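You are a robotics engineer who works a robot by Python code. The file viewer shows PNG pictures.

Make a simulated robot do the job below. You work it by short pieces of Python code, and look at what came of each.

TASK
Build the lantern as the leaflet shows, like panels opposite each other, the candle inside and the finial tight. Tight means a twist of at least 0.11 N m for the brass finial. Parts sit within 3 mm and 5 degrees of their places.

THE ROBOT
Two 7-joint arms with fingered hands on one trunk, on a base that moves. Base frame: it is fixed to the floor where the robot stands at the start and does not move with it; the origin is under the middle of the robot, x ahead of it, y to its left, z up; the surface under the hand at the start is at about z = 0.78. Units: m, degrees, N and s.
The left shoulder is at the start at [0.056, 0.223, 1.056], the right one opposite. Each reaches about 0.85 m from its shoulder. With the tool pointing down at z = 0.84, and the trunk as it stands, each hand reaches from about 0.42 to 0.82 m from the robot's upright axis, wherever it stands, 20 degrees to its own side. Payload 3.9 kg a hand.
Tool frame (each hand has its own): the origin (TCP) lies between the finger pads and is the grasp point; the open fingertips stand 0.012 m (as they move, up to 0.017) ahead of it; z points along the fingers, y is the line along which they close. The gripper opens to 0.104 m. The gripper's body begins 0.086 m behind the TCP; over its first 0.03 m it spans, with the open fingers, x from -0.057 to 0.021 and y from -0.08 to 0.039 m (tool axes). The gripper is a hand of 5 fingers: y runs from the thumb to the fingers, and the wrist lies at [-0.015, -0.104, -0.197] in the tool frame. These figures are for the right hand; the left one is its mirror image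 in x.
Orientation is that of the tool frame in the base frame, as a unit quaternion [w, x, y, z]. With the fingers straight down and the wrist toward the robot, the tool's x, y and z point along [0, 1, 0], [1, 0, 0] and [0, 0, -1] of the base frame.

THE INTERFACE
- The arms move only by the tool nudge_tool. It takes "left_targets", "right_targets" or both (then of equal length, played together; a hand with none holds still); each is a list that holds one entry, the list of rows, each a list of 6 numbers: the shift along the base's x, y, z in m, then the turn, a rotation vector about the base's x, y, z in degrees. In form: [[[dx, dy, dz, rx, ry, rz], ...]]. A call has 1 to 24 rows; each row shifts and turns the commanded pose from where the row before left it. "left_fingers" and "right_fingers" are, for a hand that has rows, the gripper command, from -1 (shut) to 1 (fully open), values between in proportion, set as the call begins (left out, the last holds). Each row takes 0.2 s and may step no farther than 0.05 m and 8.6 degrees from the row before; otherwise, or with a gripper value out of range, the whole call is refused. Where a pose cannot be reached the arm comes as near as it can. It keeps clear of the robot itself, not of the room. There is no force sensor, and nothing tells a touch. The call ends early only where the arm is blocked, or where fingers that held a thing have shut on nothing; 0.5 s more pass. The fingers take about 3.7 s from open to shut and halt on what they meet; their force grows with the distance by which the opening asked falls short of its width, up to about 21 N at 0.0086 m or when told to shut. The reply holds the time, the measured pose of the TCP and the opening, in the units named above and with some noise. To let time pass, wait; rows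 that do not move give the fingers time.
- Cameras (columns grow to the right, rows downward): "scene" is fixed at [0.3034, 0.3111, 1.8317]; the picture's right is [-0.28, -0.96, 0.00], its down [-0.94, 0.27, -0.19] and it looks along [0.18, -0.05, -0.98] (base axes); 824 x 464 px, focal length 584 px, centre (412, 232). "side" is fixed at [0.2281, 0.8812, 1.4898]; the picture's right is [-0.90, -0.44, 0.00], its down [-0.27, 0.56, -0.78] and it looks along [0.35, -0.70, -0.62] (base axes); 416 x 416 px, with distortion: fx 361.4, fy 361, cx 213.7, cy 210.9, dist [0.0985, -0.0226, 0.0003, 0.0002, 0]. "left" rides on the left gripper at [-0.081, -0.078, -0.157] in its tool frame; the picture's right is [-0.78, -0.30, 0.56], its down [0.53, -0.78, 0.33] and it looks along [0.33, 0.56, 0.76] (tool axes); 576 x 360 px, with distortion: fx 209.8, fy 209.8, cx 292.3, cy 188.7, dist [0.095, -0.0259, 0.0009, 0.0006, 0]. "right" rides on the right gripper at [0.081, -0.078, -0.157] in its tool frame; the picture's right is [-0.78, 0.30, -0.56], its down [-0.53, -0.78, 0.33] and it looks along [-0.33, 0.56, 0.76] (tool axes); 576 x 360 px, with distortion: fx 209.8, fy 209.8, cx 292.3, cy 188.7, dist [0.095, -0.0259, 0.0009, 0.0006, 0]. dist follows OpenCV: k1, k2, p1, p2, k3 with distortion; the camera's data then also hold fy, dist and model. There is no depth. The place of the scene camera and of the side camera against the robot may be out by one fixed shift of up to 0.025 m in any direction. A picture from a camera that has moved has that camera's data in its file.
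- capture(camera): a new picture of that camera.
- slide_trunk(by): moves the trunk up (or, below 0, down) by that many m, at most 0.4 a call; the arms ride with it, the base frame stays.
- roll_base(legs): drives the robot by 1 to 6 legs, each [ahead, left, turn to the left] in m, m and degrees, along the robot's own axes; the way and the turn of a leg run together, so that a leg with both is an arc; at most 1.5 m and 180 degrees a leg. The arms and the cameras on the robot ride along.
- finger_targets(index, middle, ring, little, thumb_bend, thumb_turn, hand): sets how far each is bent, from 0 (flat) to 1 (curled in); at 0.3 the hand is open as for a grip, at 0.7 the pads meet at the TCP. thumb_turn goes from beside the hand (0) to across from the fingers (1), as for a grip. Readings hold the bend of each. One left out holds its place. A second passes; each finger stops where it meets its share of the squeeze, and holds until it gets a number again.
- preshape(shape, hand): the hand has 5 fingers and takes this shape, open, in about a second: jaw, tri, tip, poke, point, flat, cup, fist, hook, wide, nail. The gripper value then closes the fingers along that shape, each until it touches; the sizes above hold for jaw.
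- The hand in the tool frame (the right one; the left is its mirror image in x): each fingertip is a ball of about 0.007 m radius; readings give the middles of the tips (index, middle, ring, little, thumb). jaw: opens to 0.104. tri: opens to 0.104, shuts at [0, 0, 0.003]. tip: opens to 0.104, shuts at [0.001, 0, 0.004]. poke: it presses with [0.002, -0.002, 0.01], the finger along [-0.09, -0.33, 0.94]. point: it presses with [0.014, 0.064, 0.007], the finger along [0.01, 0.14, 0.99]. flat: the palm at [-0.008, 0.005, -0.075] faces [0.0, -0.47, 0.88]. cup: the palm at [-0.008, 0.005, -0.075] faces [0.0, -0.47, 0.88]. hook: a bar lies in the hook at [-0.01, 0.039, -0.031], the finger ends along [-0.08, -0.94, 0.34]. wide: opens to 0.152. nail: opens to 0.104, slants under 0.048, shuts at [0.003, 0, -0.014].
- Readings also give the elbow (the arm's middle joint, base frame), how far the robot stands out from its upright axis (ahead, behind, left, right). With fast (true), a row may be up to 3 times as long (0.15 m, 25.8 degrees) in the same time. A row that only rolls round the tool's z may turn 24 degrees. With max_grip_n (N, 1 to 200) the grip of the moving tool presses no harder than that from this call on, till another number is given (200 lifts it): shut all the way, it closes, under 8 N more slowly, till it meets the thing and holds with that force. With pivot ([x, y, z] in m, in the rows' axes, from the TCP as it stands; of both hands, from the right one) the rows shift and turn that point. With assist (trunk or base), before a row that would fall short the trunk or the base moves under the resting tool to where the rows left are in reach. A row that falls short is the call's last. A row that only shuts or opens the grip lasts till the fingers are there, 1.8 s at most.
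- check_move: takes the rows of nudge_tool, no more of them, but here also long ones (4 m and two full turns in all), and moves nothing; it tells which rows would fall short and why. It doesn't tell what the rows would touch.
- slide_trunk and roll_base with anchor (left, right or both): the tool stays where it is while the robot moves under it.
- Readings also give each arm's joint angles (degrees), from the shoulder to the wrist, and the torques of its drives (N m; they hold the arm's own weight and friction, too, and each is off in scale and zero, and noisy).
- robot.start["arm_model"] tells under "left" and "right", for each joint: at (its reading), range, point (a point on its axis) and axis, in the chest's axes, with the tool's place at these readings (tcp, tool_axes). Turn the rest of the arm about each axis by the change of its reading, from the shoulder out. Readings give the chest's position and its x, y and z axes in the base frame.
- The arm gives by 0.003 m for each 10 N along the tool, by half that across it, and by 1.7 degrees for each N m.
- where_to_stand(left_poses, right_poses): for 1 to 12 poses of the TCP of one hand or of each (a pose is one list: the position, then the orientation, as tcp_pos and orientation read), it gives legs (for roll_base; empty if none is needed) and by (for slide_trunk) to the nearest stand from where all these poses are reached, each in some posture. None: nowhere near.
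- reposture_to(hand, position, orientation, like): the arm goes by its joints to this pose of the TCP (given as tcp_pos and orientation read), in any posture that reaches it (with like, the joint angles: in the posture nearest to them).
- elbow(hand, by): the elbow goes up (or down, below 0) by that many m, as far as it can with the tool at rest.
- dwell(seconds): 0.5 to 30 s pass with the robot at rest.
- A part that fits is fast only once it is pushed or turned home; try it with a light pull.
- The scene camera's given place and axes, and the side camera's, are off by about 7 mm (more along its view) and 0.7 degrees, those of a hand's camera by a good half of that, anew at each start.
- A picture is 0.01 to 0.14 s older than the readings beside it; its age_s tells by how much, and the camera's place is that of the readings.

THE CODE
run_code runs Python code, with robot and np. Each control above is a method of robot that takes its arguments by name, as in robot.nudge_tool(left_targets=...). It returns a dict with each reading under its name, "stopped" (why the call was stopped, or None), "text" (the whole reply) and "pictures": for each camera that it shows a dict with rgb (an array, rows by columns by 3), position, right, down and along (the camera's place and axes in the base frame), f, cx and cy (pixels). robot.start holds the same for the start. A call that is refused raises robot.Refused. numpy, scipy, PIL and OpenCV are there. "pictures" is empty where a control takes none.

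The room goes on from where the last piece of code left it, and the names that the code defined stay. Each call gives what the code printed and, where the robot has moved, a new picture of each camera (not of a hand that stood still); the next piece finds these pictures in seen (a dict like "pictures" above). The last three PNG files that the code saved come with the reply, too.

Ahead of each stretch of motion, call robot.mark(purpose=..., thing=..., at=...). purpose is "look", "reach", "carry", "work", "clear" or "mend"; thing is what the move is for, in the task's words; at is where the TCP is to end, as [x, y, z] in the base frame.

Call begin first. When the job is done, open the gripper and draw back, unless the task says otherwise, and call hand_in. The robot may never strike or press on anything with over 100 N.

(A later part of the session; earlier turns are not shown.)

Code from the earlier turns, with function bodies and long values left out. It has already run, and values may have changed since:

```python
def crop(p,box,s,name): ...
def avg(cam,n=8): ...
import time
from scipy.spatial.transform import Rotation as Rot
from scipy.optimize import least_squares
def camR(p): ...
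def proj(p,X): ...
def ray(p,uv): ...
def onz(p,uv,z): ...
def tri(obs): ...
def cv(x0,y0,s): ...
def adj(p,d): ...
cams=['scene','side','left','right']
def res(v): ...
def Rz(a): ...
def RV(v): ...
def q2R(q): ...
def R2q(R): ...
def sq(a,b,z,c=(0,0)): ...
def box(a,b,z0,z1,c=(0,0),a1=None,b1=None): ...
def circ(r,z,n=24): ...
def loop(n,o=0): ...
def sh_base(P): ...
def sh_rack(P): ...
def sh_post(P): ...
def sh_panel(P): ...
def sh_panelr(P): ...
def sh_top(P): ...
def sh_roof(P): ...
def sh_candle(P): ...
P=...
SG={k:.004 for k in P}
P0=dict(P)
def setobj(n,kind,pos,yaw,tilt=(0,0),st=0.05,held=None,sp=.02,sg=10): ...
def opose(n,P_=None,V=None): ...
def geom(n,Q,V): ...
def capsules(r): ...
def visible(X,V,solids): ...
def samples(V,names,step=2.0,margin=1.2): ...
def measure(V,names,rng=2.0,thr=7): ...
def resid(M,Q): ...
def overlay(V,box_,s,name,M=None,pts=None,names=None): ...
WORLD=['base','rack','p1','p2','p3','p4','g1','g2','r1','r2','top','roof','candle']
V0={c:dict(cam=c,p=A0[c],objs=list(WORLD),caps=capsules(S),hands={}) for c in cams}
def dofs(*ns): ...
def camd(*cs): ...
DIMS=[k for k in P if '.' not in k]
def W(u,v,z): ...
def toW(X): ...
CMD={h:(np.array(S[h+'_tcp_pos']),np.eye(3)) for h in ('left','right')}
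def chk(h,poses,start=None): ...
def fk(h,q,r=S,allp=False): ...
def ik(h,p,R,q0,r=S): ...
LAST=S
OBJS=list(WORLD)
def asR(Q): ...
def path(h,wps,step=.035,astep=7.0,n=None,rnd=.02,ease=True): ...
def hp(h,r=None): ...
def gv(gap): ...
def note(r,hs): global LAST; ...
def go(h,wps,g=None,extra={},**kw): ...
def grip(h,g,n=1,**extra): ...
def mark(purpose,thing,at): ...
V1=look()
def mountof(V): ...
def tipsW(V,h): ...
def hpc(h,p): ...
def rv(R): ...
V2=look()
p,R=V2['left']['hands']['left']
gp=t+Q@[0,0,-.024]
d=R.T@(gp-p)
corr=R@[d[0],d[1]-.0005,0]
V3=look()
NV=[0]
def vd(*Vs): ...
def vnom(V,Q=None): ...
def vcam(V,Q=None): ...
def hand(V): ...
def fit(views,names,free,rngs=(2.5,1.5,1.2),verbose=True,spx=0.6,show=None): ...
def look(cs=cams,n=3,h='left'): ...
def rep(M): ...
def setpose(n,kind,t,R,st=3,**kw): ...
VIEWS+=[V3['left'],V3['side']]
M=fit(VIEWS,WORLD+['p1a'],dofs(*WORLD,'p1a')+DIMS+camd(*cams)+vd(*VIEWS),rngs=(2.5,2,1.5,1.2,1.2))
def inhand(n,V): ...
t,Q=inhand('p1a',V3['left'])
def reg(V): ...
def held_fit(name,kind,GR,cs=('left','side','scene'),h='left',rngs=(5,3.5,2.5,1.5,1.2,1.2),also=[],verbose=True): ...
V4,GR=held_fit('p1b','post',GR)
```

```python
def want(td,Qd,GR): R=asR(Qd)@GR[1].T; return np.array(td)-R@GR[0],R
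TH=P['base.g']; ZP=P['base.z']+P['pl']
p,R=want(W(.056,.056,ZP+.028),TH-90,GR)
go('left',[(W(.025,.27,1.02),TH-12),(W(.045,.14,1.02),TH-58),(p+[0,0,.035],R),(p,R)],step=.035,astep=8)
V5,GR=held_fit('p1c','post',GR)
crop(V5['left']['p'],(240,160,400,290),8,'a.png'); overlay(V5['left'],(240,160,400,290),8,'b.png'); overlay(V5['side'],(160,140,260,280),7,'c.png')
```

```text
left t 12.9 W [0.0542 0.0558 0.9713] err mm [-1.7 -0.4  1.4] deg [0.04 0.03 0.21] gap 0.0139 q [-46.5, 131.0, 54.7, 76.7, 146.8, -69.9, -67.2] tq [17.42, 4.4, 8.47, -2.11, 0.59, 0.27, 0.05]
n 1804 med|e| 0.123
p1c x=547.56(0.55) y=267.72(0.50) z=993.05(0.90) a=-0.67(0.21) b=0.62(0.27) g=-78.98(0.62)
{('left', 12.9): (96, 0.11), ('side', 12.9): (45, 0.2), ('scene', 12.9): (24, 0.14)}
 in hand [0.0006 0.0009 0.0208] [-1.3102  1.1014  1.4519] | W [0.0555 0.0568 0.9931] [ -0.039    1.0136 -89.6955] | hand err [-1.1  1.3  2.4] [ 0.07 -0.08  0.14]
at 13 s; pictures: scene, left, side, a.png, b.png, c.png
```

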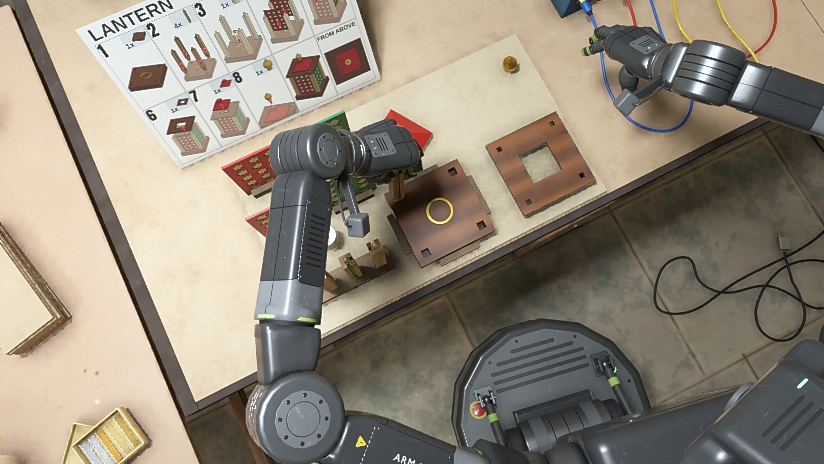

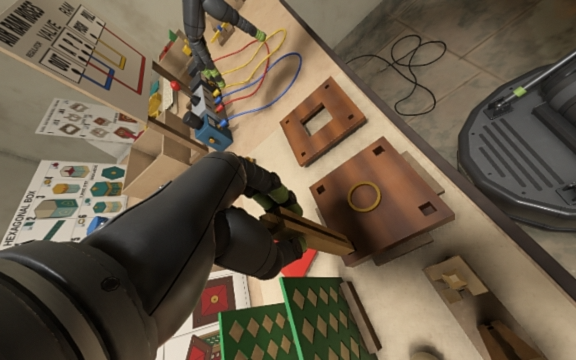

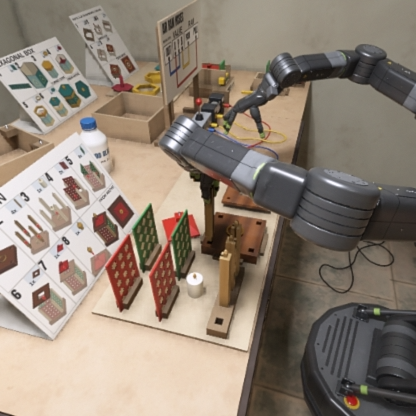

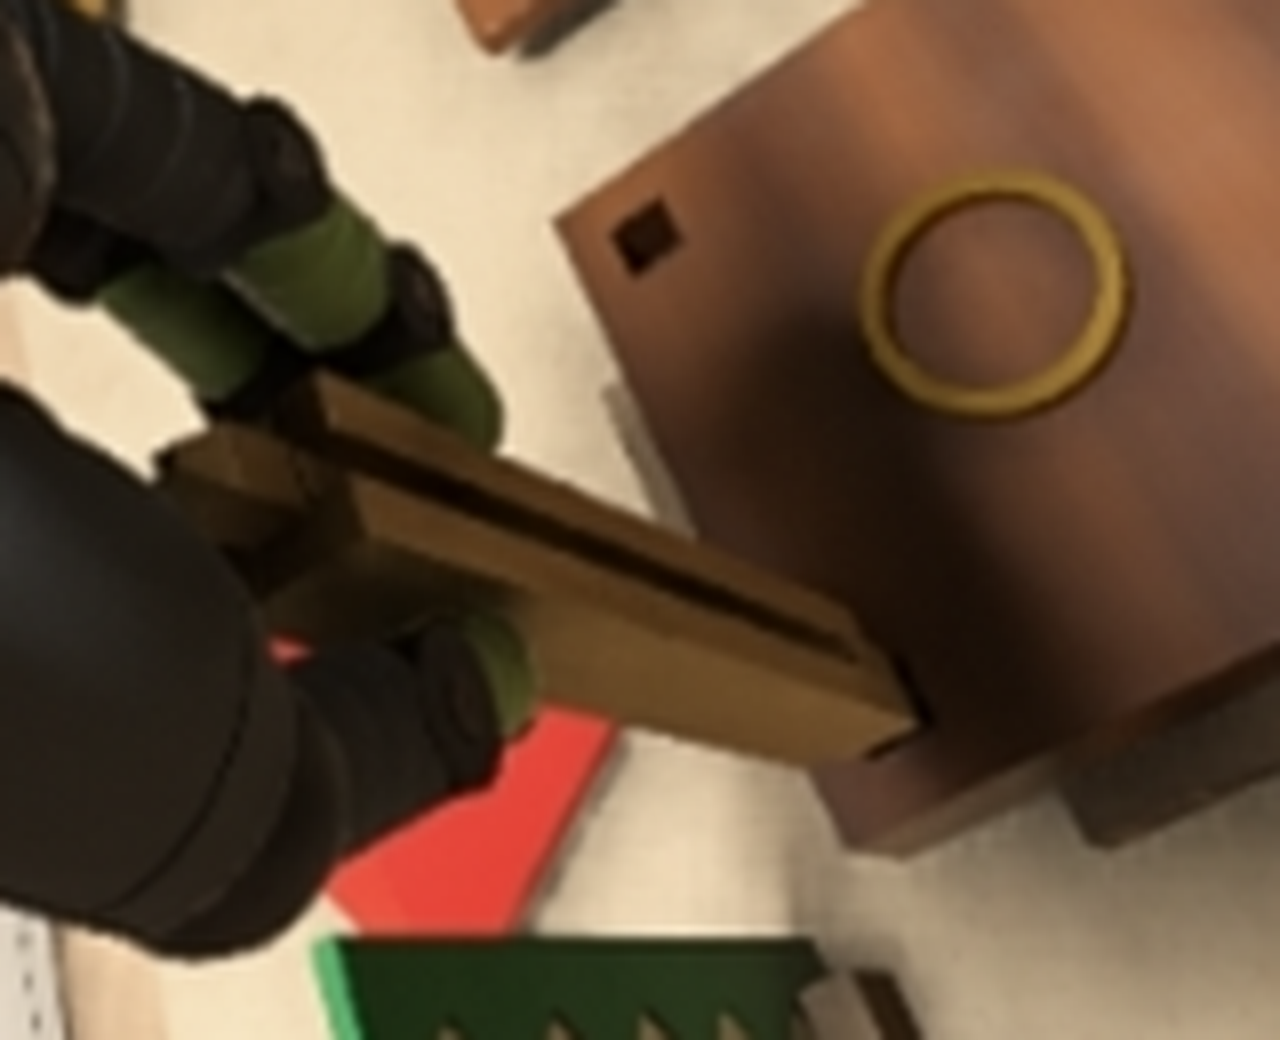

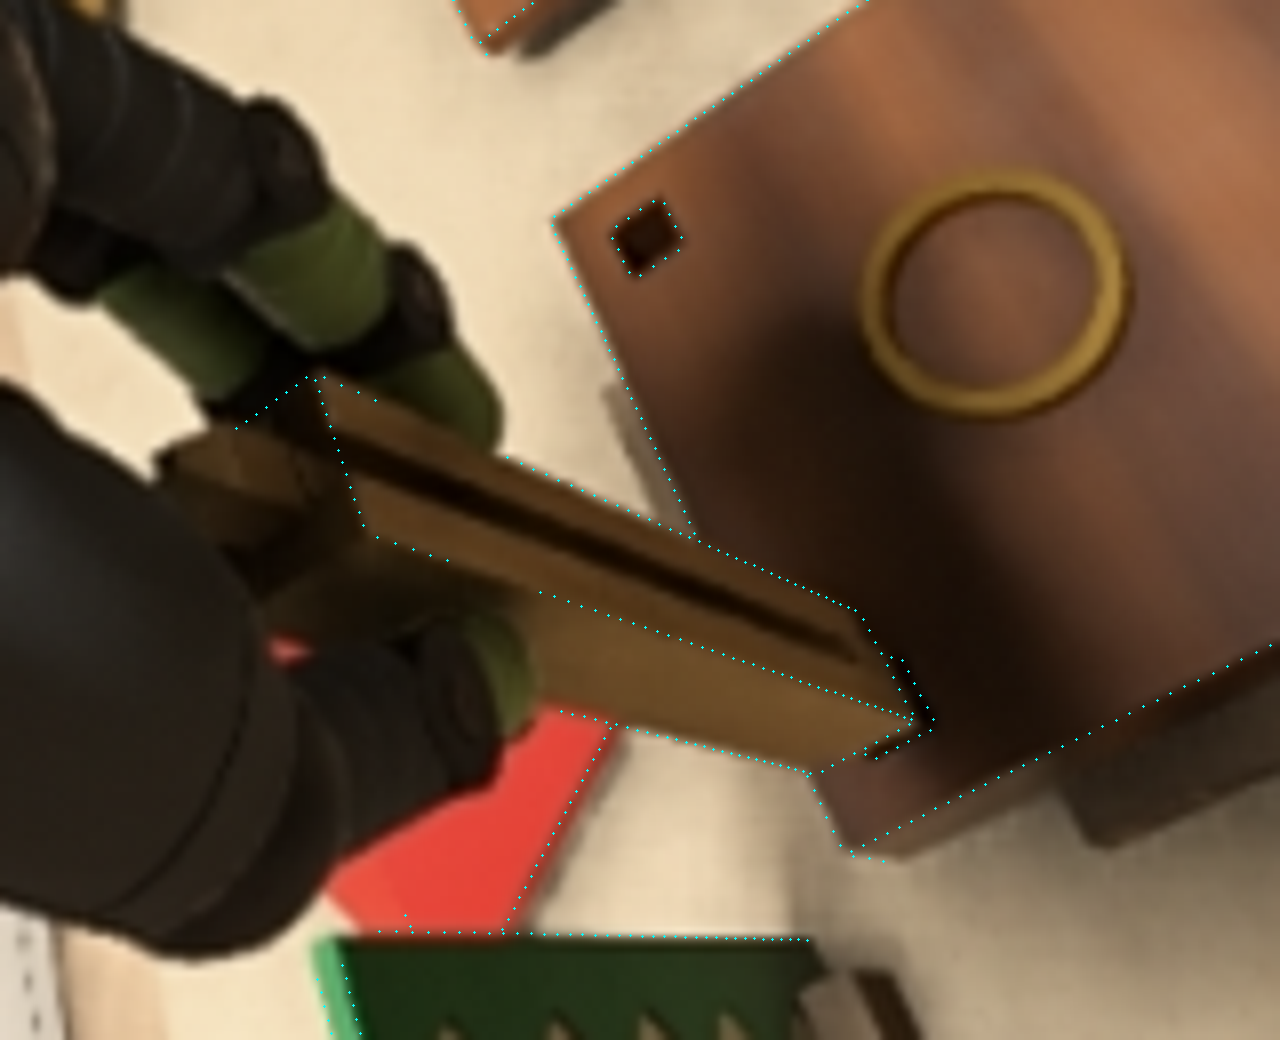

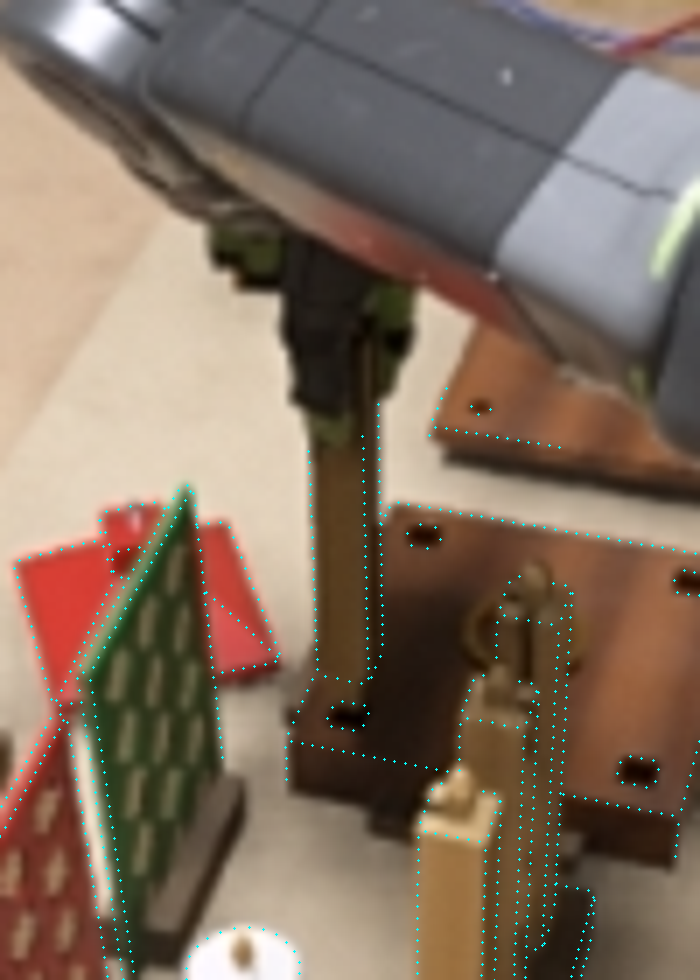

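```python
VIEWS+=[V4['left']]+list(V5.values())
EXTRA=['p1a','p1b','p1c']; VIEWS+=[V4['side'],V4['scene']]
M=fit(VIEWS,WORLD+EXTRA,dofs(*WORLD,*EXTRA)+DIMS+camd(*cams)+vd(*VIEWS),rngs=(1.5,1.2,1.2)); rep(M)
def status(name,V,down,h='left'):
    G=inhand(name,V); t,Q=opose(name); Z=Rz(P['base.g']).T; p,R=hand(V)
    print(name,'in hand',G[0],np.round(rv(G[1]),2),'| top',toW(t),'bottom',toW(t+Q@[0,0,-down]),'yaw',round(P[name+'.g']-P['base.g'],2),'| hand err',np.round(Z@(p-V['cmd'][h][0])*1000,1),np.round(Z@rv(R@V['cmd'][h][1].T),2)); return G
status('p1a',V3['left'],.165);status('p1b',V4['left'],.165);GR=status('p1c',V5['left'],.165)
def gam(p,g=.6): return (255*(p['rgb']/255.)**g).astype(np.uint8)
crop(gam(V5['side']['p']),(195,215,230,255),24,'a.png');crop(gam(V5['scene']['p']),(380,165,420,210),22,'b.png');crop(gam(V4['side']['p'],1),(200,285,240,330),22,'c.png')
```

```text
n 13956 med|e| 0.098
base x=502.84(0.56) y=201.69(0.55) z=814.43(1.74) a=-0.01(0.04) b=-0.02(0.04) g=10.70(0.13)
rack x=434.80(0.52) y=399.57(0.51) z=808.22(1.75) a=0.00(0.05) b=0.02(0.05) g=10.79(0.13)
p1 x=421.25(0.59) y=470.01(0.60) z=957.70(1.68) a=0.06(0.11) b=-0.09(0.10) g=11.15(0.42)
p2 x=430.14(0.53) y=422.71(0.52) z=958.02(1.68) a=0.18(0.07) b=-0.09(0.09) g=11.81(0.37)
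p3 x=438.91(0.48) y=375.98(0.47) z=958.13(1.67) a=-0.01(0.05) b=-0.11(0.08) g=11.18(0.28)
p4 x=447.89(0.46) y=329.00(0.45) z=958.17(1.65) a=0.04(0.05) b=-0.10(0.06) g=10.62(0.20)
g1 x=582.72(0.62) y=348.42(0.61) z=933.25(1.66) a=0.04(0.04) b=2.25(0.11) g=10.62(0.15)
g2 x=675.53(0.78) y=366.12(0.77) z=933.64(1.68) a=0.01(0.04) b=1.97(0.19) g=10.61(0.18)
r1 x=560.47(0.68) y=465.98(0.68) z=933.29(1.67) a=0.02(0.04) b=2.29(0.14) g=10.74(0.16)
r2 x=653.36(0.87) y=483.58(0.83) z=933.59(1.82) a=0.01(0.04) b=2.09(0.23) g=10.69(0.18)
top x=541.74(0.87) y=-3.74(0.84) z=810.36(1.74) a=0.01(0.04) b=-0.01(0.05) g=10.75(0.13)
roof x=657.47(0.76) y=233.80(0.74) z=799.65(1.76) a=0.03(0.05) b=0.02(0.05) g=42.82(0.15)
candle x=513.69(0.60) y=408.72(0.57) z=833.83(1.74) a=-0.00(0.05) b=-0.00(0.05) g=-0.00(0.01)
p1a x=421.36(0.66) y=469.87(0.74) z=958.56(1.81) a=0.14(0.20) b=0.33(0.20) g=12.65(0.62)
p1b x=421.64(0.63) y=471.05(0.66) z=1040.92(1.68) a=-0.47(0.16) b=0.67(0.18) g=12.14(0.60)
p1c x=547.20(0.77) y=267.52(0.73) z=993.27(1.79) a=-0.77(0.21) b=0.69(0.26) g=-79.04(0.63)
dims bs=149.26(0.32) bt=24.00(4.00) hp=111.53(0.25) hs=14.22(0.09) ra=43.91(0.12) rb=189.01(0.44) rt=22.83(0.29) pw=19.57(0.05) pl=149.36(0.51) nt=4.35(0.06) nw=99.73(0.22) nh=148.00(4.00) ts=149.02(0.33) tt=10.00(4.00) tc=59.63(0.16) th=8.83(0.17) fs=91.88(0.22) fh=30.32(0.18) fk=25.89(0.14) fh2=43.98(0.18) cr=18.97(0.09) ch=50.00(4.00)
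scene 0=-1.91(0.93) 1=12.21(0.99) 2=-9.48(2.24) 3=-2.04(0.92) 4=1.86(0.92) 5=-0.76(2.16)
side 0=3.14(1.54) 1=14.59(1.56) 2=1.58(1.96) 3=-1.53(0.93) 4=-7.74(1.85) 5=1.42(1.70)
left 0=3.64(0.99) 1=-0.74(0.68) 2=-1.47(1.27) 3=-2.88(1.36) 4=2.21(0.94) 5=-0.93(1.74)
right 0=-1.21(1.20) 1=-2.38(1.00) 2=-0.69(1.36) 3=-0.05(1.59) 4=1.43(1.52) 5=3.57(1.96)
v0 0=-0.43(0.37) 1=-0.13(0.40) 2=-0.17(0.41) 3=0.32(0.67) 4=-0.26(0.72) 5=0.15(0.54)
v1 0=0.01(0.44) 1=-0.03(0.47) 2=-0.01(0.48) 3=-0.71(0.86) 4=0.21(0.92) 5=-0.49(0.81)
v2 0=-0.38(0.27) 1=0.42(0.28) 2=-0.35(0.26) 3=0.30(0.55) 4=0.48(0.56) 5=-0.62(0.50)
v3 0=-0.05(0.45) 1=-0.05(0.48) 2=-0.01(0.48) 3=0.71(0.86) 4=-0.17(0.93) 5=0.59(0.80)
v4 0=0.12(0.26) 1=-0.61(0.27) 2=0.35(0.27) 3=-0.16(0.53) 4=0.01(0.53) 5=0.27(0.49)
v6 0=0.65(0.26) 1=0.22(0.27) 2=-0.37(0.28) 3=0.37(0.53) 4=0.58(0.53) 5=0.19(0.50)
v8 0=-0.20(0.28) 1=-0.12(0.29) 2=0.09(0.27) 3=-0.62(0.56) 4=0.69(0.58) 5=-0.96(0.51)
v9 0=0.35(0.47) 1=0.20(0.51) 2=0.40(0.40) 3=-0.29(0.73) 4=-1.44(0.73) 5=0.94(0.69)
{('scene', 0.0): (1087, 0.08), ('side', 0.0): (441, 0.11), ('left', 0.0): (937, 0.1), ('right', 0.0): (726, 0.13), ('scene', 4.5): (1094, 0.08), ('side', 4.5): (273, 0.1), ('left', 4.5): (1308, 0.09), ('right', 4.5): (494, 0.14), ('left', 5.6): (1493, 0.11), ('left', 8.1): (1399, 0.11), ('side', 8.1): (292, 0.1), ('left', 9.7): (1267, 0.1), ('left', 12.9): (841, 0.1), ('side', 12.9): (376, 0.12), ('scene', 12.9): (585, 0.08), ('side', 9.7): (247, 0.13), ('scene', 9.7): (1096, 0.08)}
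p1a in hand [-0.0006 -0.0009  0.0232] [0.24 0.29 1.84] | top [-0.0303  0.2786  0.9586] bottom [-0.0312  0.279   0.7936] yaw 1.95 | hand err [-0.3 -1.3  2.4] [-0.11  0.05  0.16]
p1b in hand [-0.0002 -0.0001  0.0221] [-0.42  0.59  1.31] | top [-0.0298  0.2798  1.0409] bottom [-0.0317  0.2784  0.8759] yaw 1.44 | hand err [-0.2 -1.   0.9] [-0.06  0.07  0.18]
p1c in hand [0.0004 0.0006 0.0214] [-1.28  1.2   1.4 ] | top [0.0558 0.0564 0.9933] bottom [0.0536 0.0584 0.8283] yaw -89.75 | hand err [-1.2  1.   2. ] [0.04 0.05 0.13]
at 13 s; pictures: a.png, b.png, c.png
```

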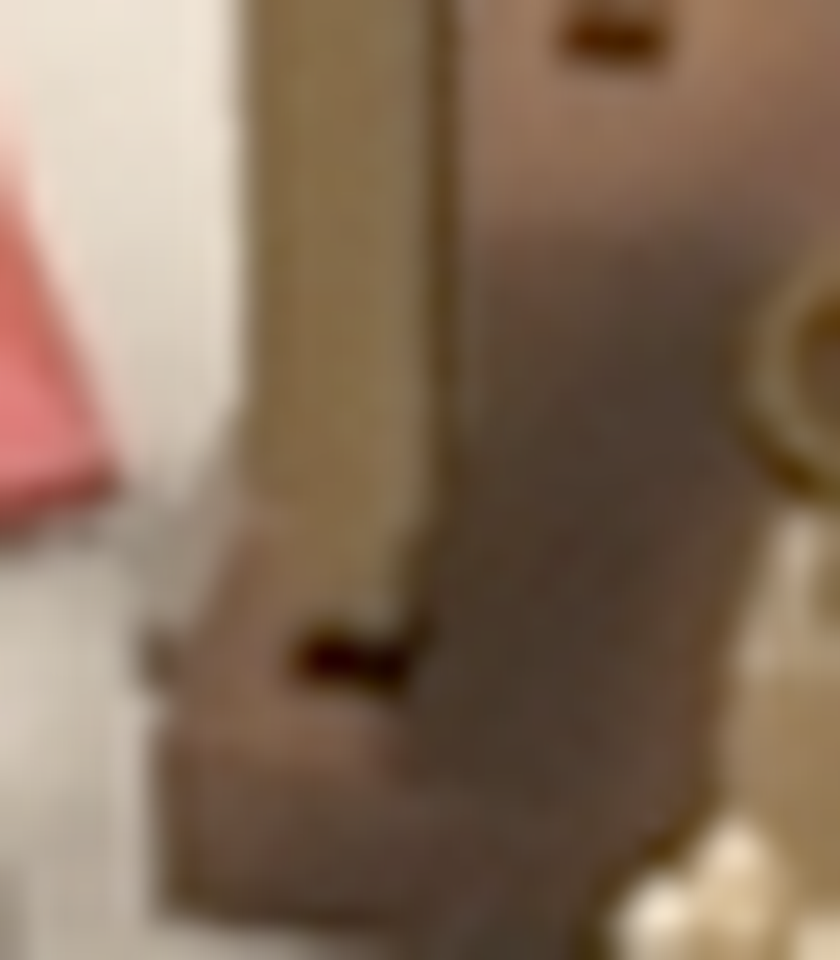

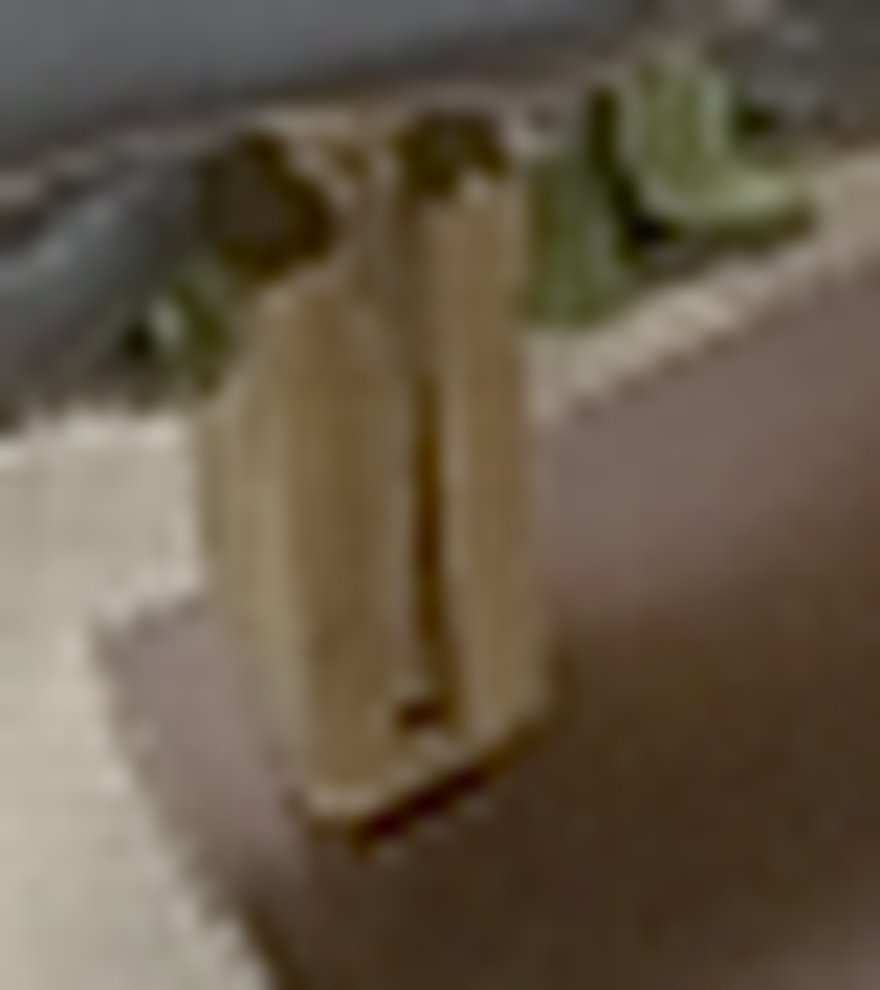

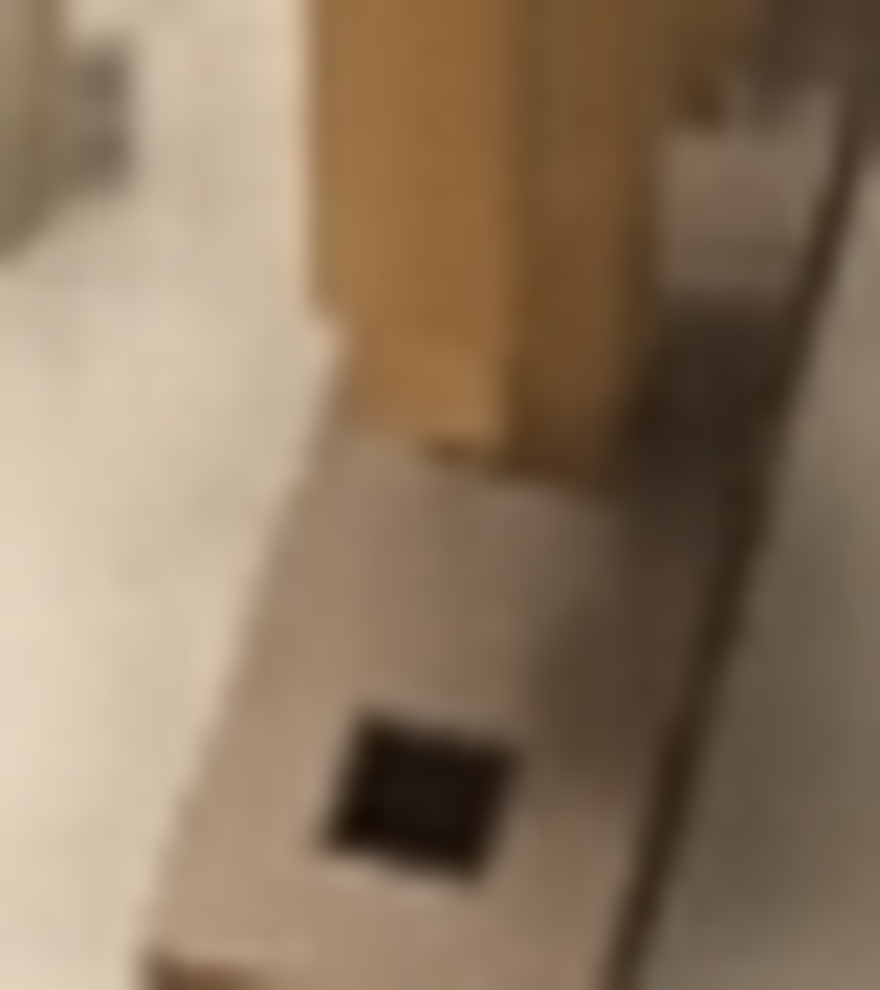

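```python
P0['hp']=.112; SG['hp']=.00005; P0['pl']=.15; SG['pl']=.0002
M=fit(VIEWS,WORLD+EXTRA,dofs(*WORLD,*EXTRA)+DIMS+camd(*cams)+vd(*VIEWS),rngs=(1.2,1.2),show=['base','dims','left'])
TH=P['base.g']; ZP=P['base.z']+P['pl']
GR=status('p1c',V5['left'],.165)
def aim(name,V,td,Qd,h='left'):
    "commanded pose that brings the held thing (as measured in view V) to td,Qd"
    G=inhand(name,V); p,R=want(td,Qd,G); pa,Ra=hand(V); pc,Rc=V['cmd'][h]
    return p+(pc-pa),R@Ra.T@Rc
p,R=aim('p1c',V5['left'],W(.056,.056,ZP+.022),TH-90)
go('left',[(p,R)],n=2)
V6,GR=held_fit('p1d','post',GR,verbose=False); status('p1d',V6['left'],.165)
crop(gam(V6['side']['p']),(185,205,240,260),14,'a.png')
```

```text
n 13953 med|e| 0.099
base x=503.29(0.51) y=201.32(0.51) z=813.38(1.63) a=-0.01(0.04) b=-0.02(0.04) g=10.70(0.13)
dims bs=149.80(0.13) bt=24.00(4.00) hp=111.98(0.05) hs=14.28(0.09) ra=44.07(0.09) rb=189.69(0.23) rt=22.90(0.29) pw=19.64(0.03) pl=149.98(0.18) nt=4.37(0.06) nw=100.09(0.11) nh=148.00(4.00) ts=149.56(0.15) tt=10.00(4.00) tc=59.85(0.11) th=8.87(0.17) fs=92.20(0.12) fh=30.42(0.17) fk=25.99(0.13) fh2=44.13(0.16) cr=19.04(0.08) ch=50.00(4.00)
left 0=3.44(0.99) 1=-0.55(0.68) 2=-1.55(1.27) 3=-2.82(1.36) 4=2.22(0.94) 5=-0.99(1.73)
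p1c in hand [0.0006 0.0011 0.0211] [-1.26  1.19  1.42] | top [0.056  0.0567 0.993 ] bottom [0.0538 0.0586 0.828 ] yaw -89.72 | hand err [-1.2  0.9  2. ] [0.04 0.04 0.13]
left t 13.7 W [0.0566 0.0531 0.9643] err mm [ 0.4 -2.1  2. ] deg [0.18 0.17 0.03] gap 0.0139 q [-47.3, 130.4, 54.9, 77.5, 146.6, -68.5, -68.2] tq [18.32, 4.33, 8.86, -2.04, 0.62, 0.29, 0.0]
{('left', 13.7): (99, 0.1), ('side', 13.7): (46, 0.15), ('scene', 13.7): (23, 0.2)}
 in hand [0.0009 0.0014 0.0205] [-1.3268  1.2702  1.1016] | W [0.0565 0.055  0.9846] [  0.1493   0.2907 -90.5138] | hand err [-1.   0.4  1.8] [ 0.24  0.07 -0.06]
p1d in hand [0.0009 0.0014 0.0205] [-1.33  1.27  1.1 ] | top [0.0565 0.055  0.9846] bottom [0.0563 0.0558 0.8196] yaw -90.51 | hand err [-1.   0.4  1.8] [ 0.24  0.07 -0.06]
at 14 s; pictures: scene, left, side, a.png
```

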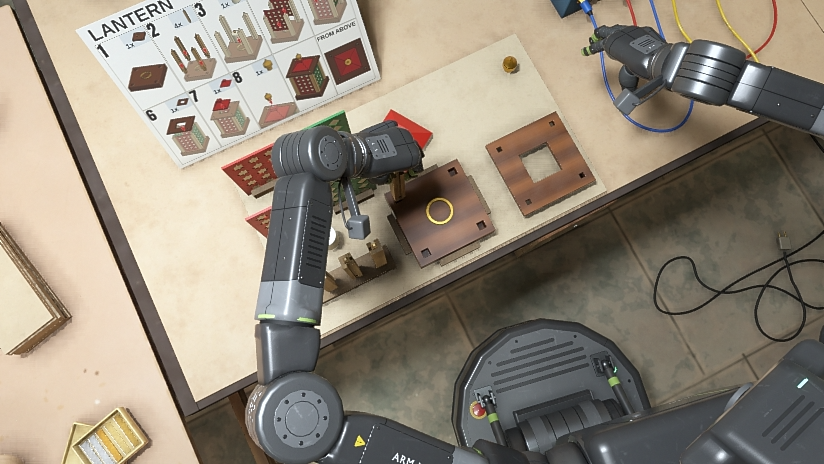

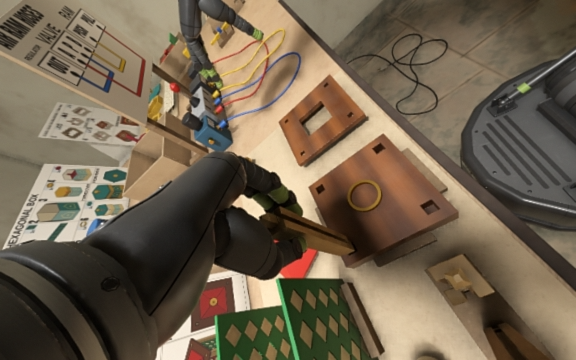

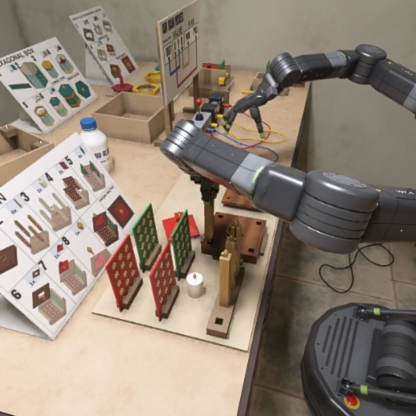

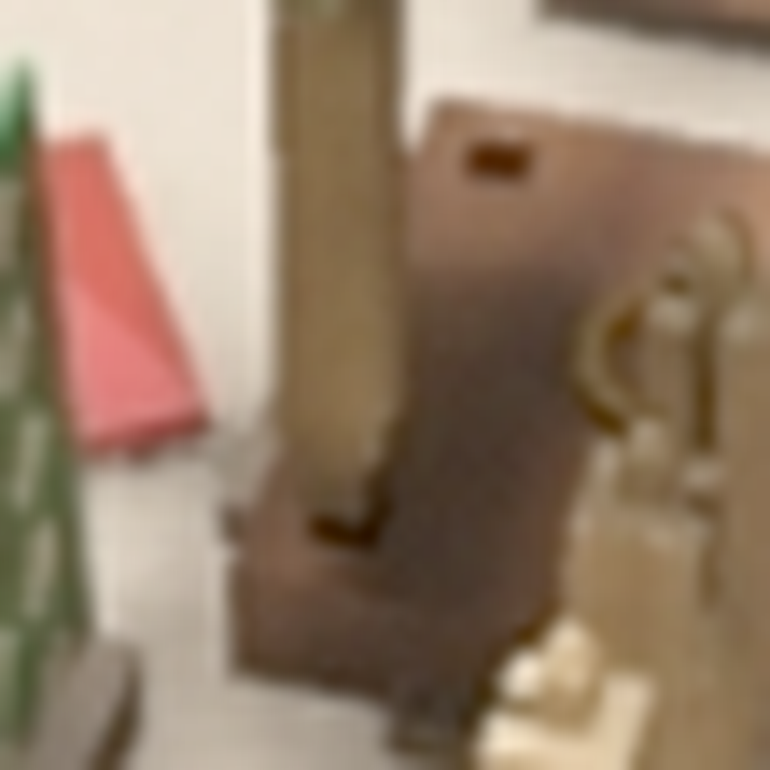

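```python
def jac(h,r):
    q=np.array(r[h+'_joint angles']); p,R=fk(h,q,r); J=np.zeros((6,7))
    for i in range(7):
        d=np.zeros(7); d[i]=.01; a,B=fk(h,q+d,r); J[:,i]=np.r_[a-p,Rot.from_matrix(B@np.linalg.inv(R)).as_rotvec()]/np.radians(.01)
    return J
def force(r0,r=None,h='left'):
    "wrench that the hand puts on the world, against reading r0, in work axes"
    r=r or LAST; dt=np.array(r[h+'_joint torques'])-r0[h+'_joint torques']; J=jac(h,r); w=1/np.array([.4,.4,.3,.3,.05,.05,.04])
    A=np.r_[J.T*w[:,None],np.c_[np.zeros((3,3)),np.eye(3)/.3]]; F=np.linalg.lstsq(A,np.r_[dt*w,0,0,0],rcond=None)[0]; Z=Rz(P['base.g']).T
    F=np.r_[Z@F[:3],Z@F[3:]]; print(' force',np.round(F[:3],1),'torque',np.round(F[3:],2)); return F
r0=LAST
p,R=aim('p1d',V6['left'],W(.056,.056,ZP-.001),TH-90)
mark('work','post',p)
go('left',[(p,R)],step=.005); force(r0)
V7,GR=held_fit('p1e','post',GR,verbose=False); status('p1e',V7['left'],.15); print(ZP)
crop(gam(V7['side']['p']),(185,205,240,260),14,'a.png'); crop(gam(V7['left']['p']),(240,160,400,290),8,'b.png')
```

```text
left t 15.2 W [0.0555 0.052  0.9491] err mm [ 0.2 -4.1  9.1] deg [-0.55 -0.34 -0.03] gap 0.0119 q [-49.1, 129.3, 54.9, 79.0, 146.6, -65.7, -69.1] tq [9.54, 3.81, 2.46, -1.33, -0.61, -0.04, -0.27]
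 force [  3.    0.7 -17.5] torque [-0.77  0.48 -0.38]
{('left', 15.2): (53, 0.38), ('side', 15.2): (50, 0.46), ('scene', 15.2): (19, 0.52)}
 in hand [ 0.0042 -0.002   0.0224] [ 0.6358  3.2161 -0.7833] | W [0.0518 0.0504 0.9711] [  2.7373  -0.9969 -91.7889] | hand err [-1.5 -2.4  8.5] [-0.62 -0.28 -0.05]
p1e in hand [ 0.0042 -0.002   0.0224] [ 0.64  3.22 -0.78] | top [0.0518 0.0504 0.9711] bottom [0.058  0.0531 0.8212] yaw -91.81 | hand err [-1.5 -2.4  8.5] [-0.62 -0.28 -0.05]
0.9633651180413535
at 15 s; pictures: scene, left, side, a.png, b.png
```

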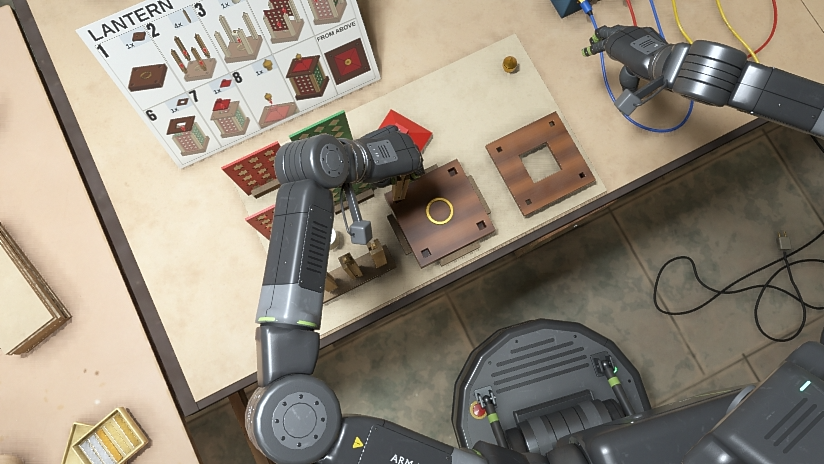

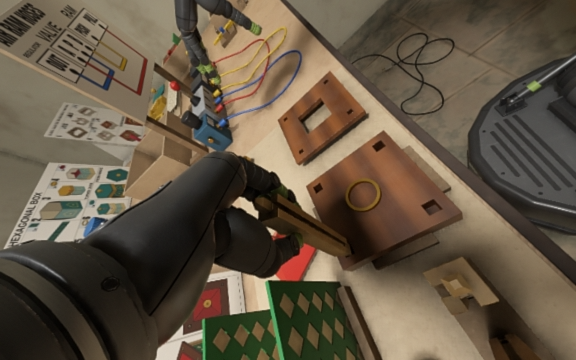

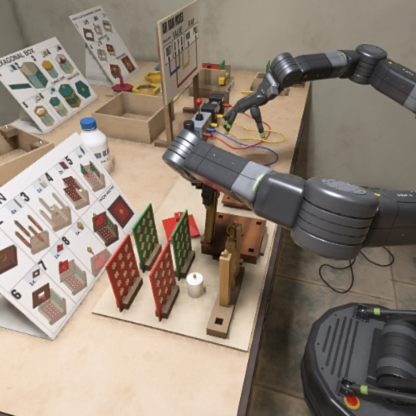

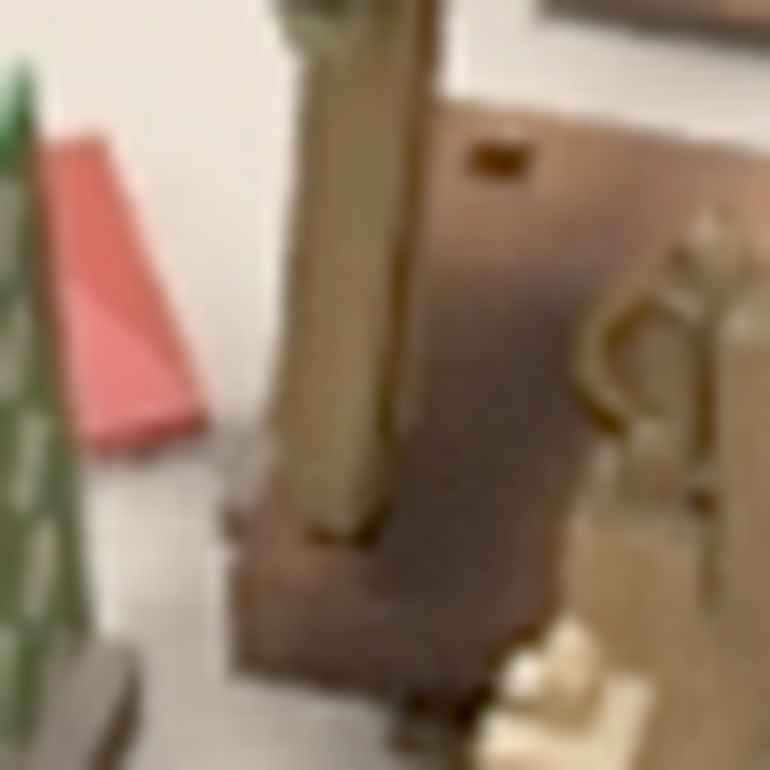

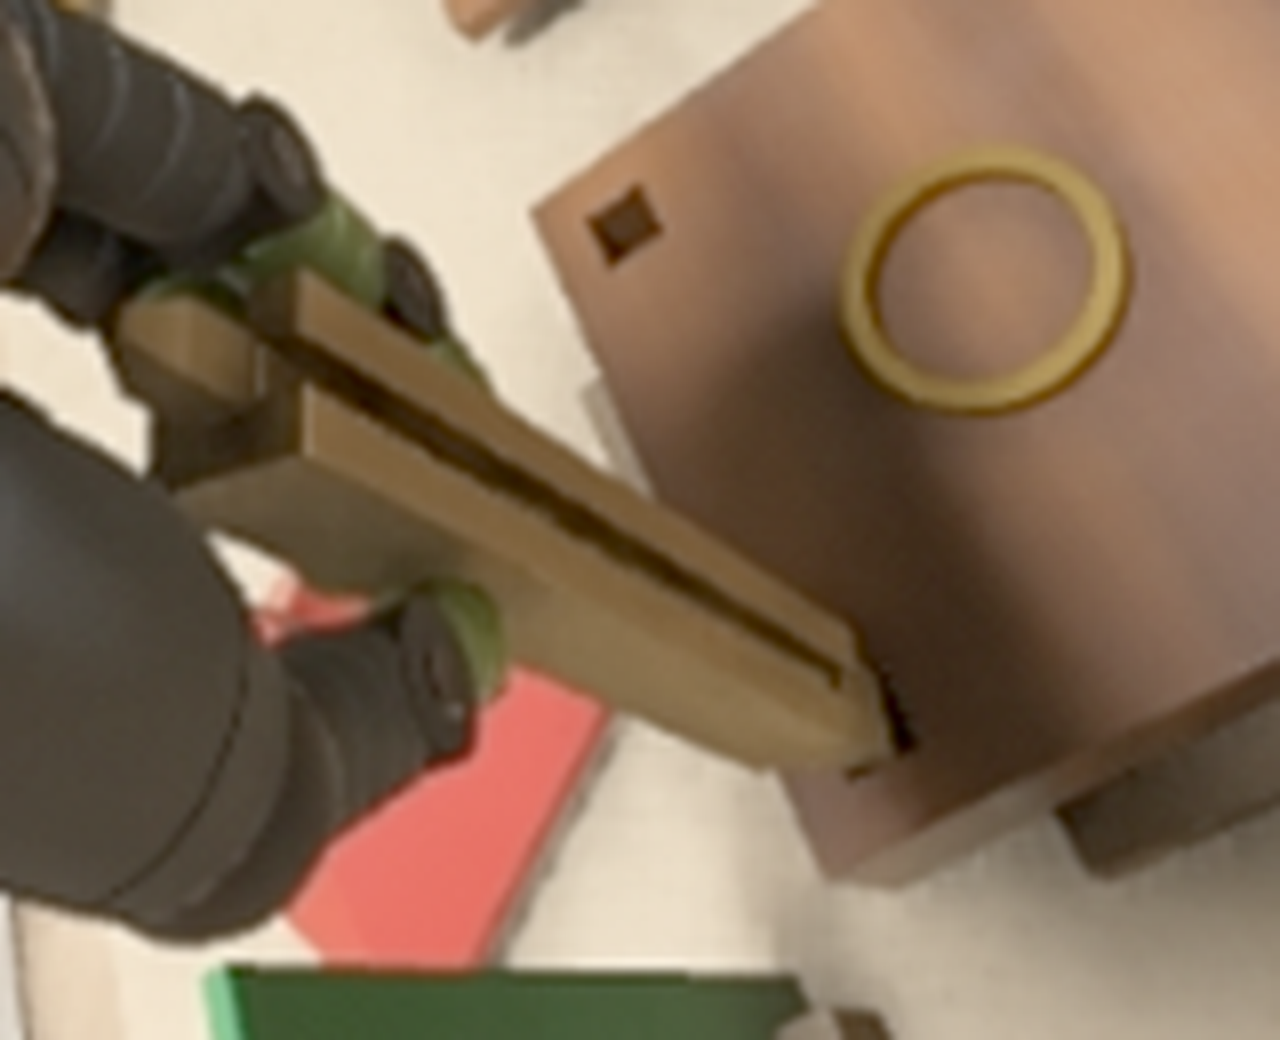

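```python
print(LAST['left_fingertips'],LAST['left_bend'])
def ptfit(name,obs,free=None):
    ks=dofs(name)
    def f(x):
        Q=dict(P); Q.update(zip(ks,x)); t,R=opose(name,Q)
        return np.r_[np.concatenate([proj(vcam(V),t+R@np.array(X))[0]-uv for V,X,uv in obs]),(x-x0)/np.array([.02]*3+[15]*3)]
    x0=np.array([P[k] for k in ks]); s=least_squares(f,x0,x_scale=[.001]*3+[1]*3); print(np.round(s.fun,1))
    for k,x in zip(ks,s.x): P[k]=P0[k]=x
c=cv(240,160,8); L=V7['left']
ptfit('p1e',[(L,[-.01,-.01,0],c(305,455)),(L,[.01,-.01,0],c(298,265)),(L,[-.01,.01,0],c(165,497)),(L,[.01,-.01,-.15],c(850,622)),(L,[-.01,-.01,-.15],c(880,735)),(L,[-.01,.01,-.15],c(755,770))])
M=fit(list(V7.values()),['p1e'],dofs('p1e'),rngs=(2.5,2,1.5,1.2,1.2)); rep(M); GR=status('p1e',L,.15)
overlay(L,(240,160,400,290),8,'a.png'); overlay(V7['side'],(185,180,240,260),12,'b.png'); crop(gam(V7['scene']['p']),(380,165,420,210),22,'c.png')
```

```text
[[-0.0079, 0.0141, 0.0034], [0.009, 0.0053, 0.001], [0.0251, -0.0037, -0.0665], [0.0363, -0.005, -0.0706], [0.0013, -0.0105, 0.001]] [0.63, 0.71, 1.0, 1.0, 0.64, 1.0]
[ 0.4 -1.3  0.6  0.9 -1.1  0.5 -0.2 -0.3 -0.6  0.7  0.8 -0.6  0.1 -0.4  0.2 -0.   0.2 -0.8]
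n 189 med|e| 0.163
p1e x=541.46(0.53) y=257.69(0.45) z=982.59(0.73) a=2.78(0.23) b=3.33(0.21) g=-94.26(0.70)
{('left', 15.2): (114, 0.12), ('side', 15.2): (45, 0.37), ('scene', 15.2): (30, 0.21)}
p1e in hand [ 0.0067 -0.0055  0.034 ] [  1.22   4.86 -13.97] | top [0.048  0.0483 0.9826] bottom [0.0572 0.0548 0.833 ] yaw -104.96 | hand err [-1.5 -2.4  8.5] [-0.62 -0.28 -0.05]
at 15 s; pictures: a.png, b.png, c.png
```

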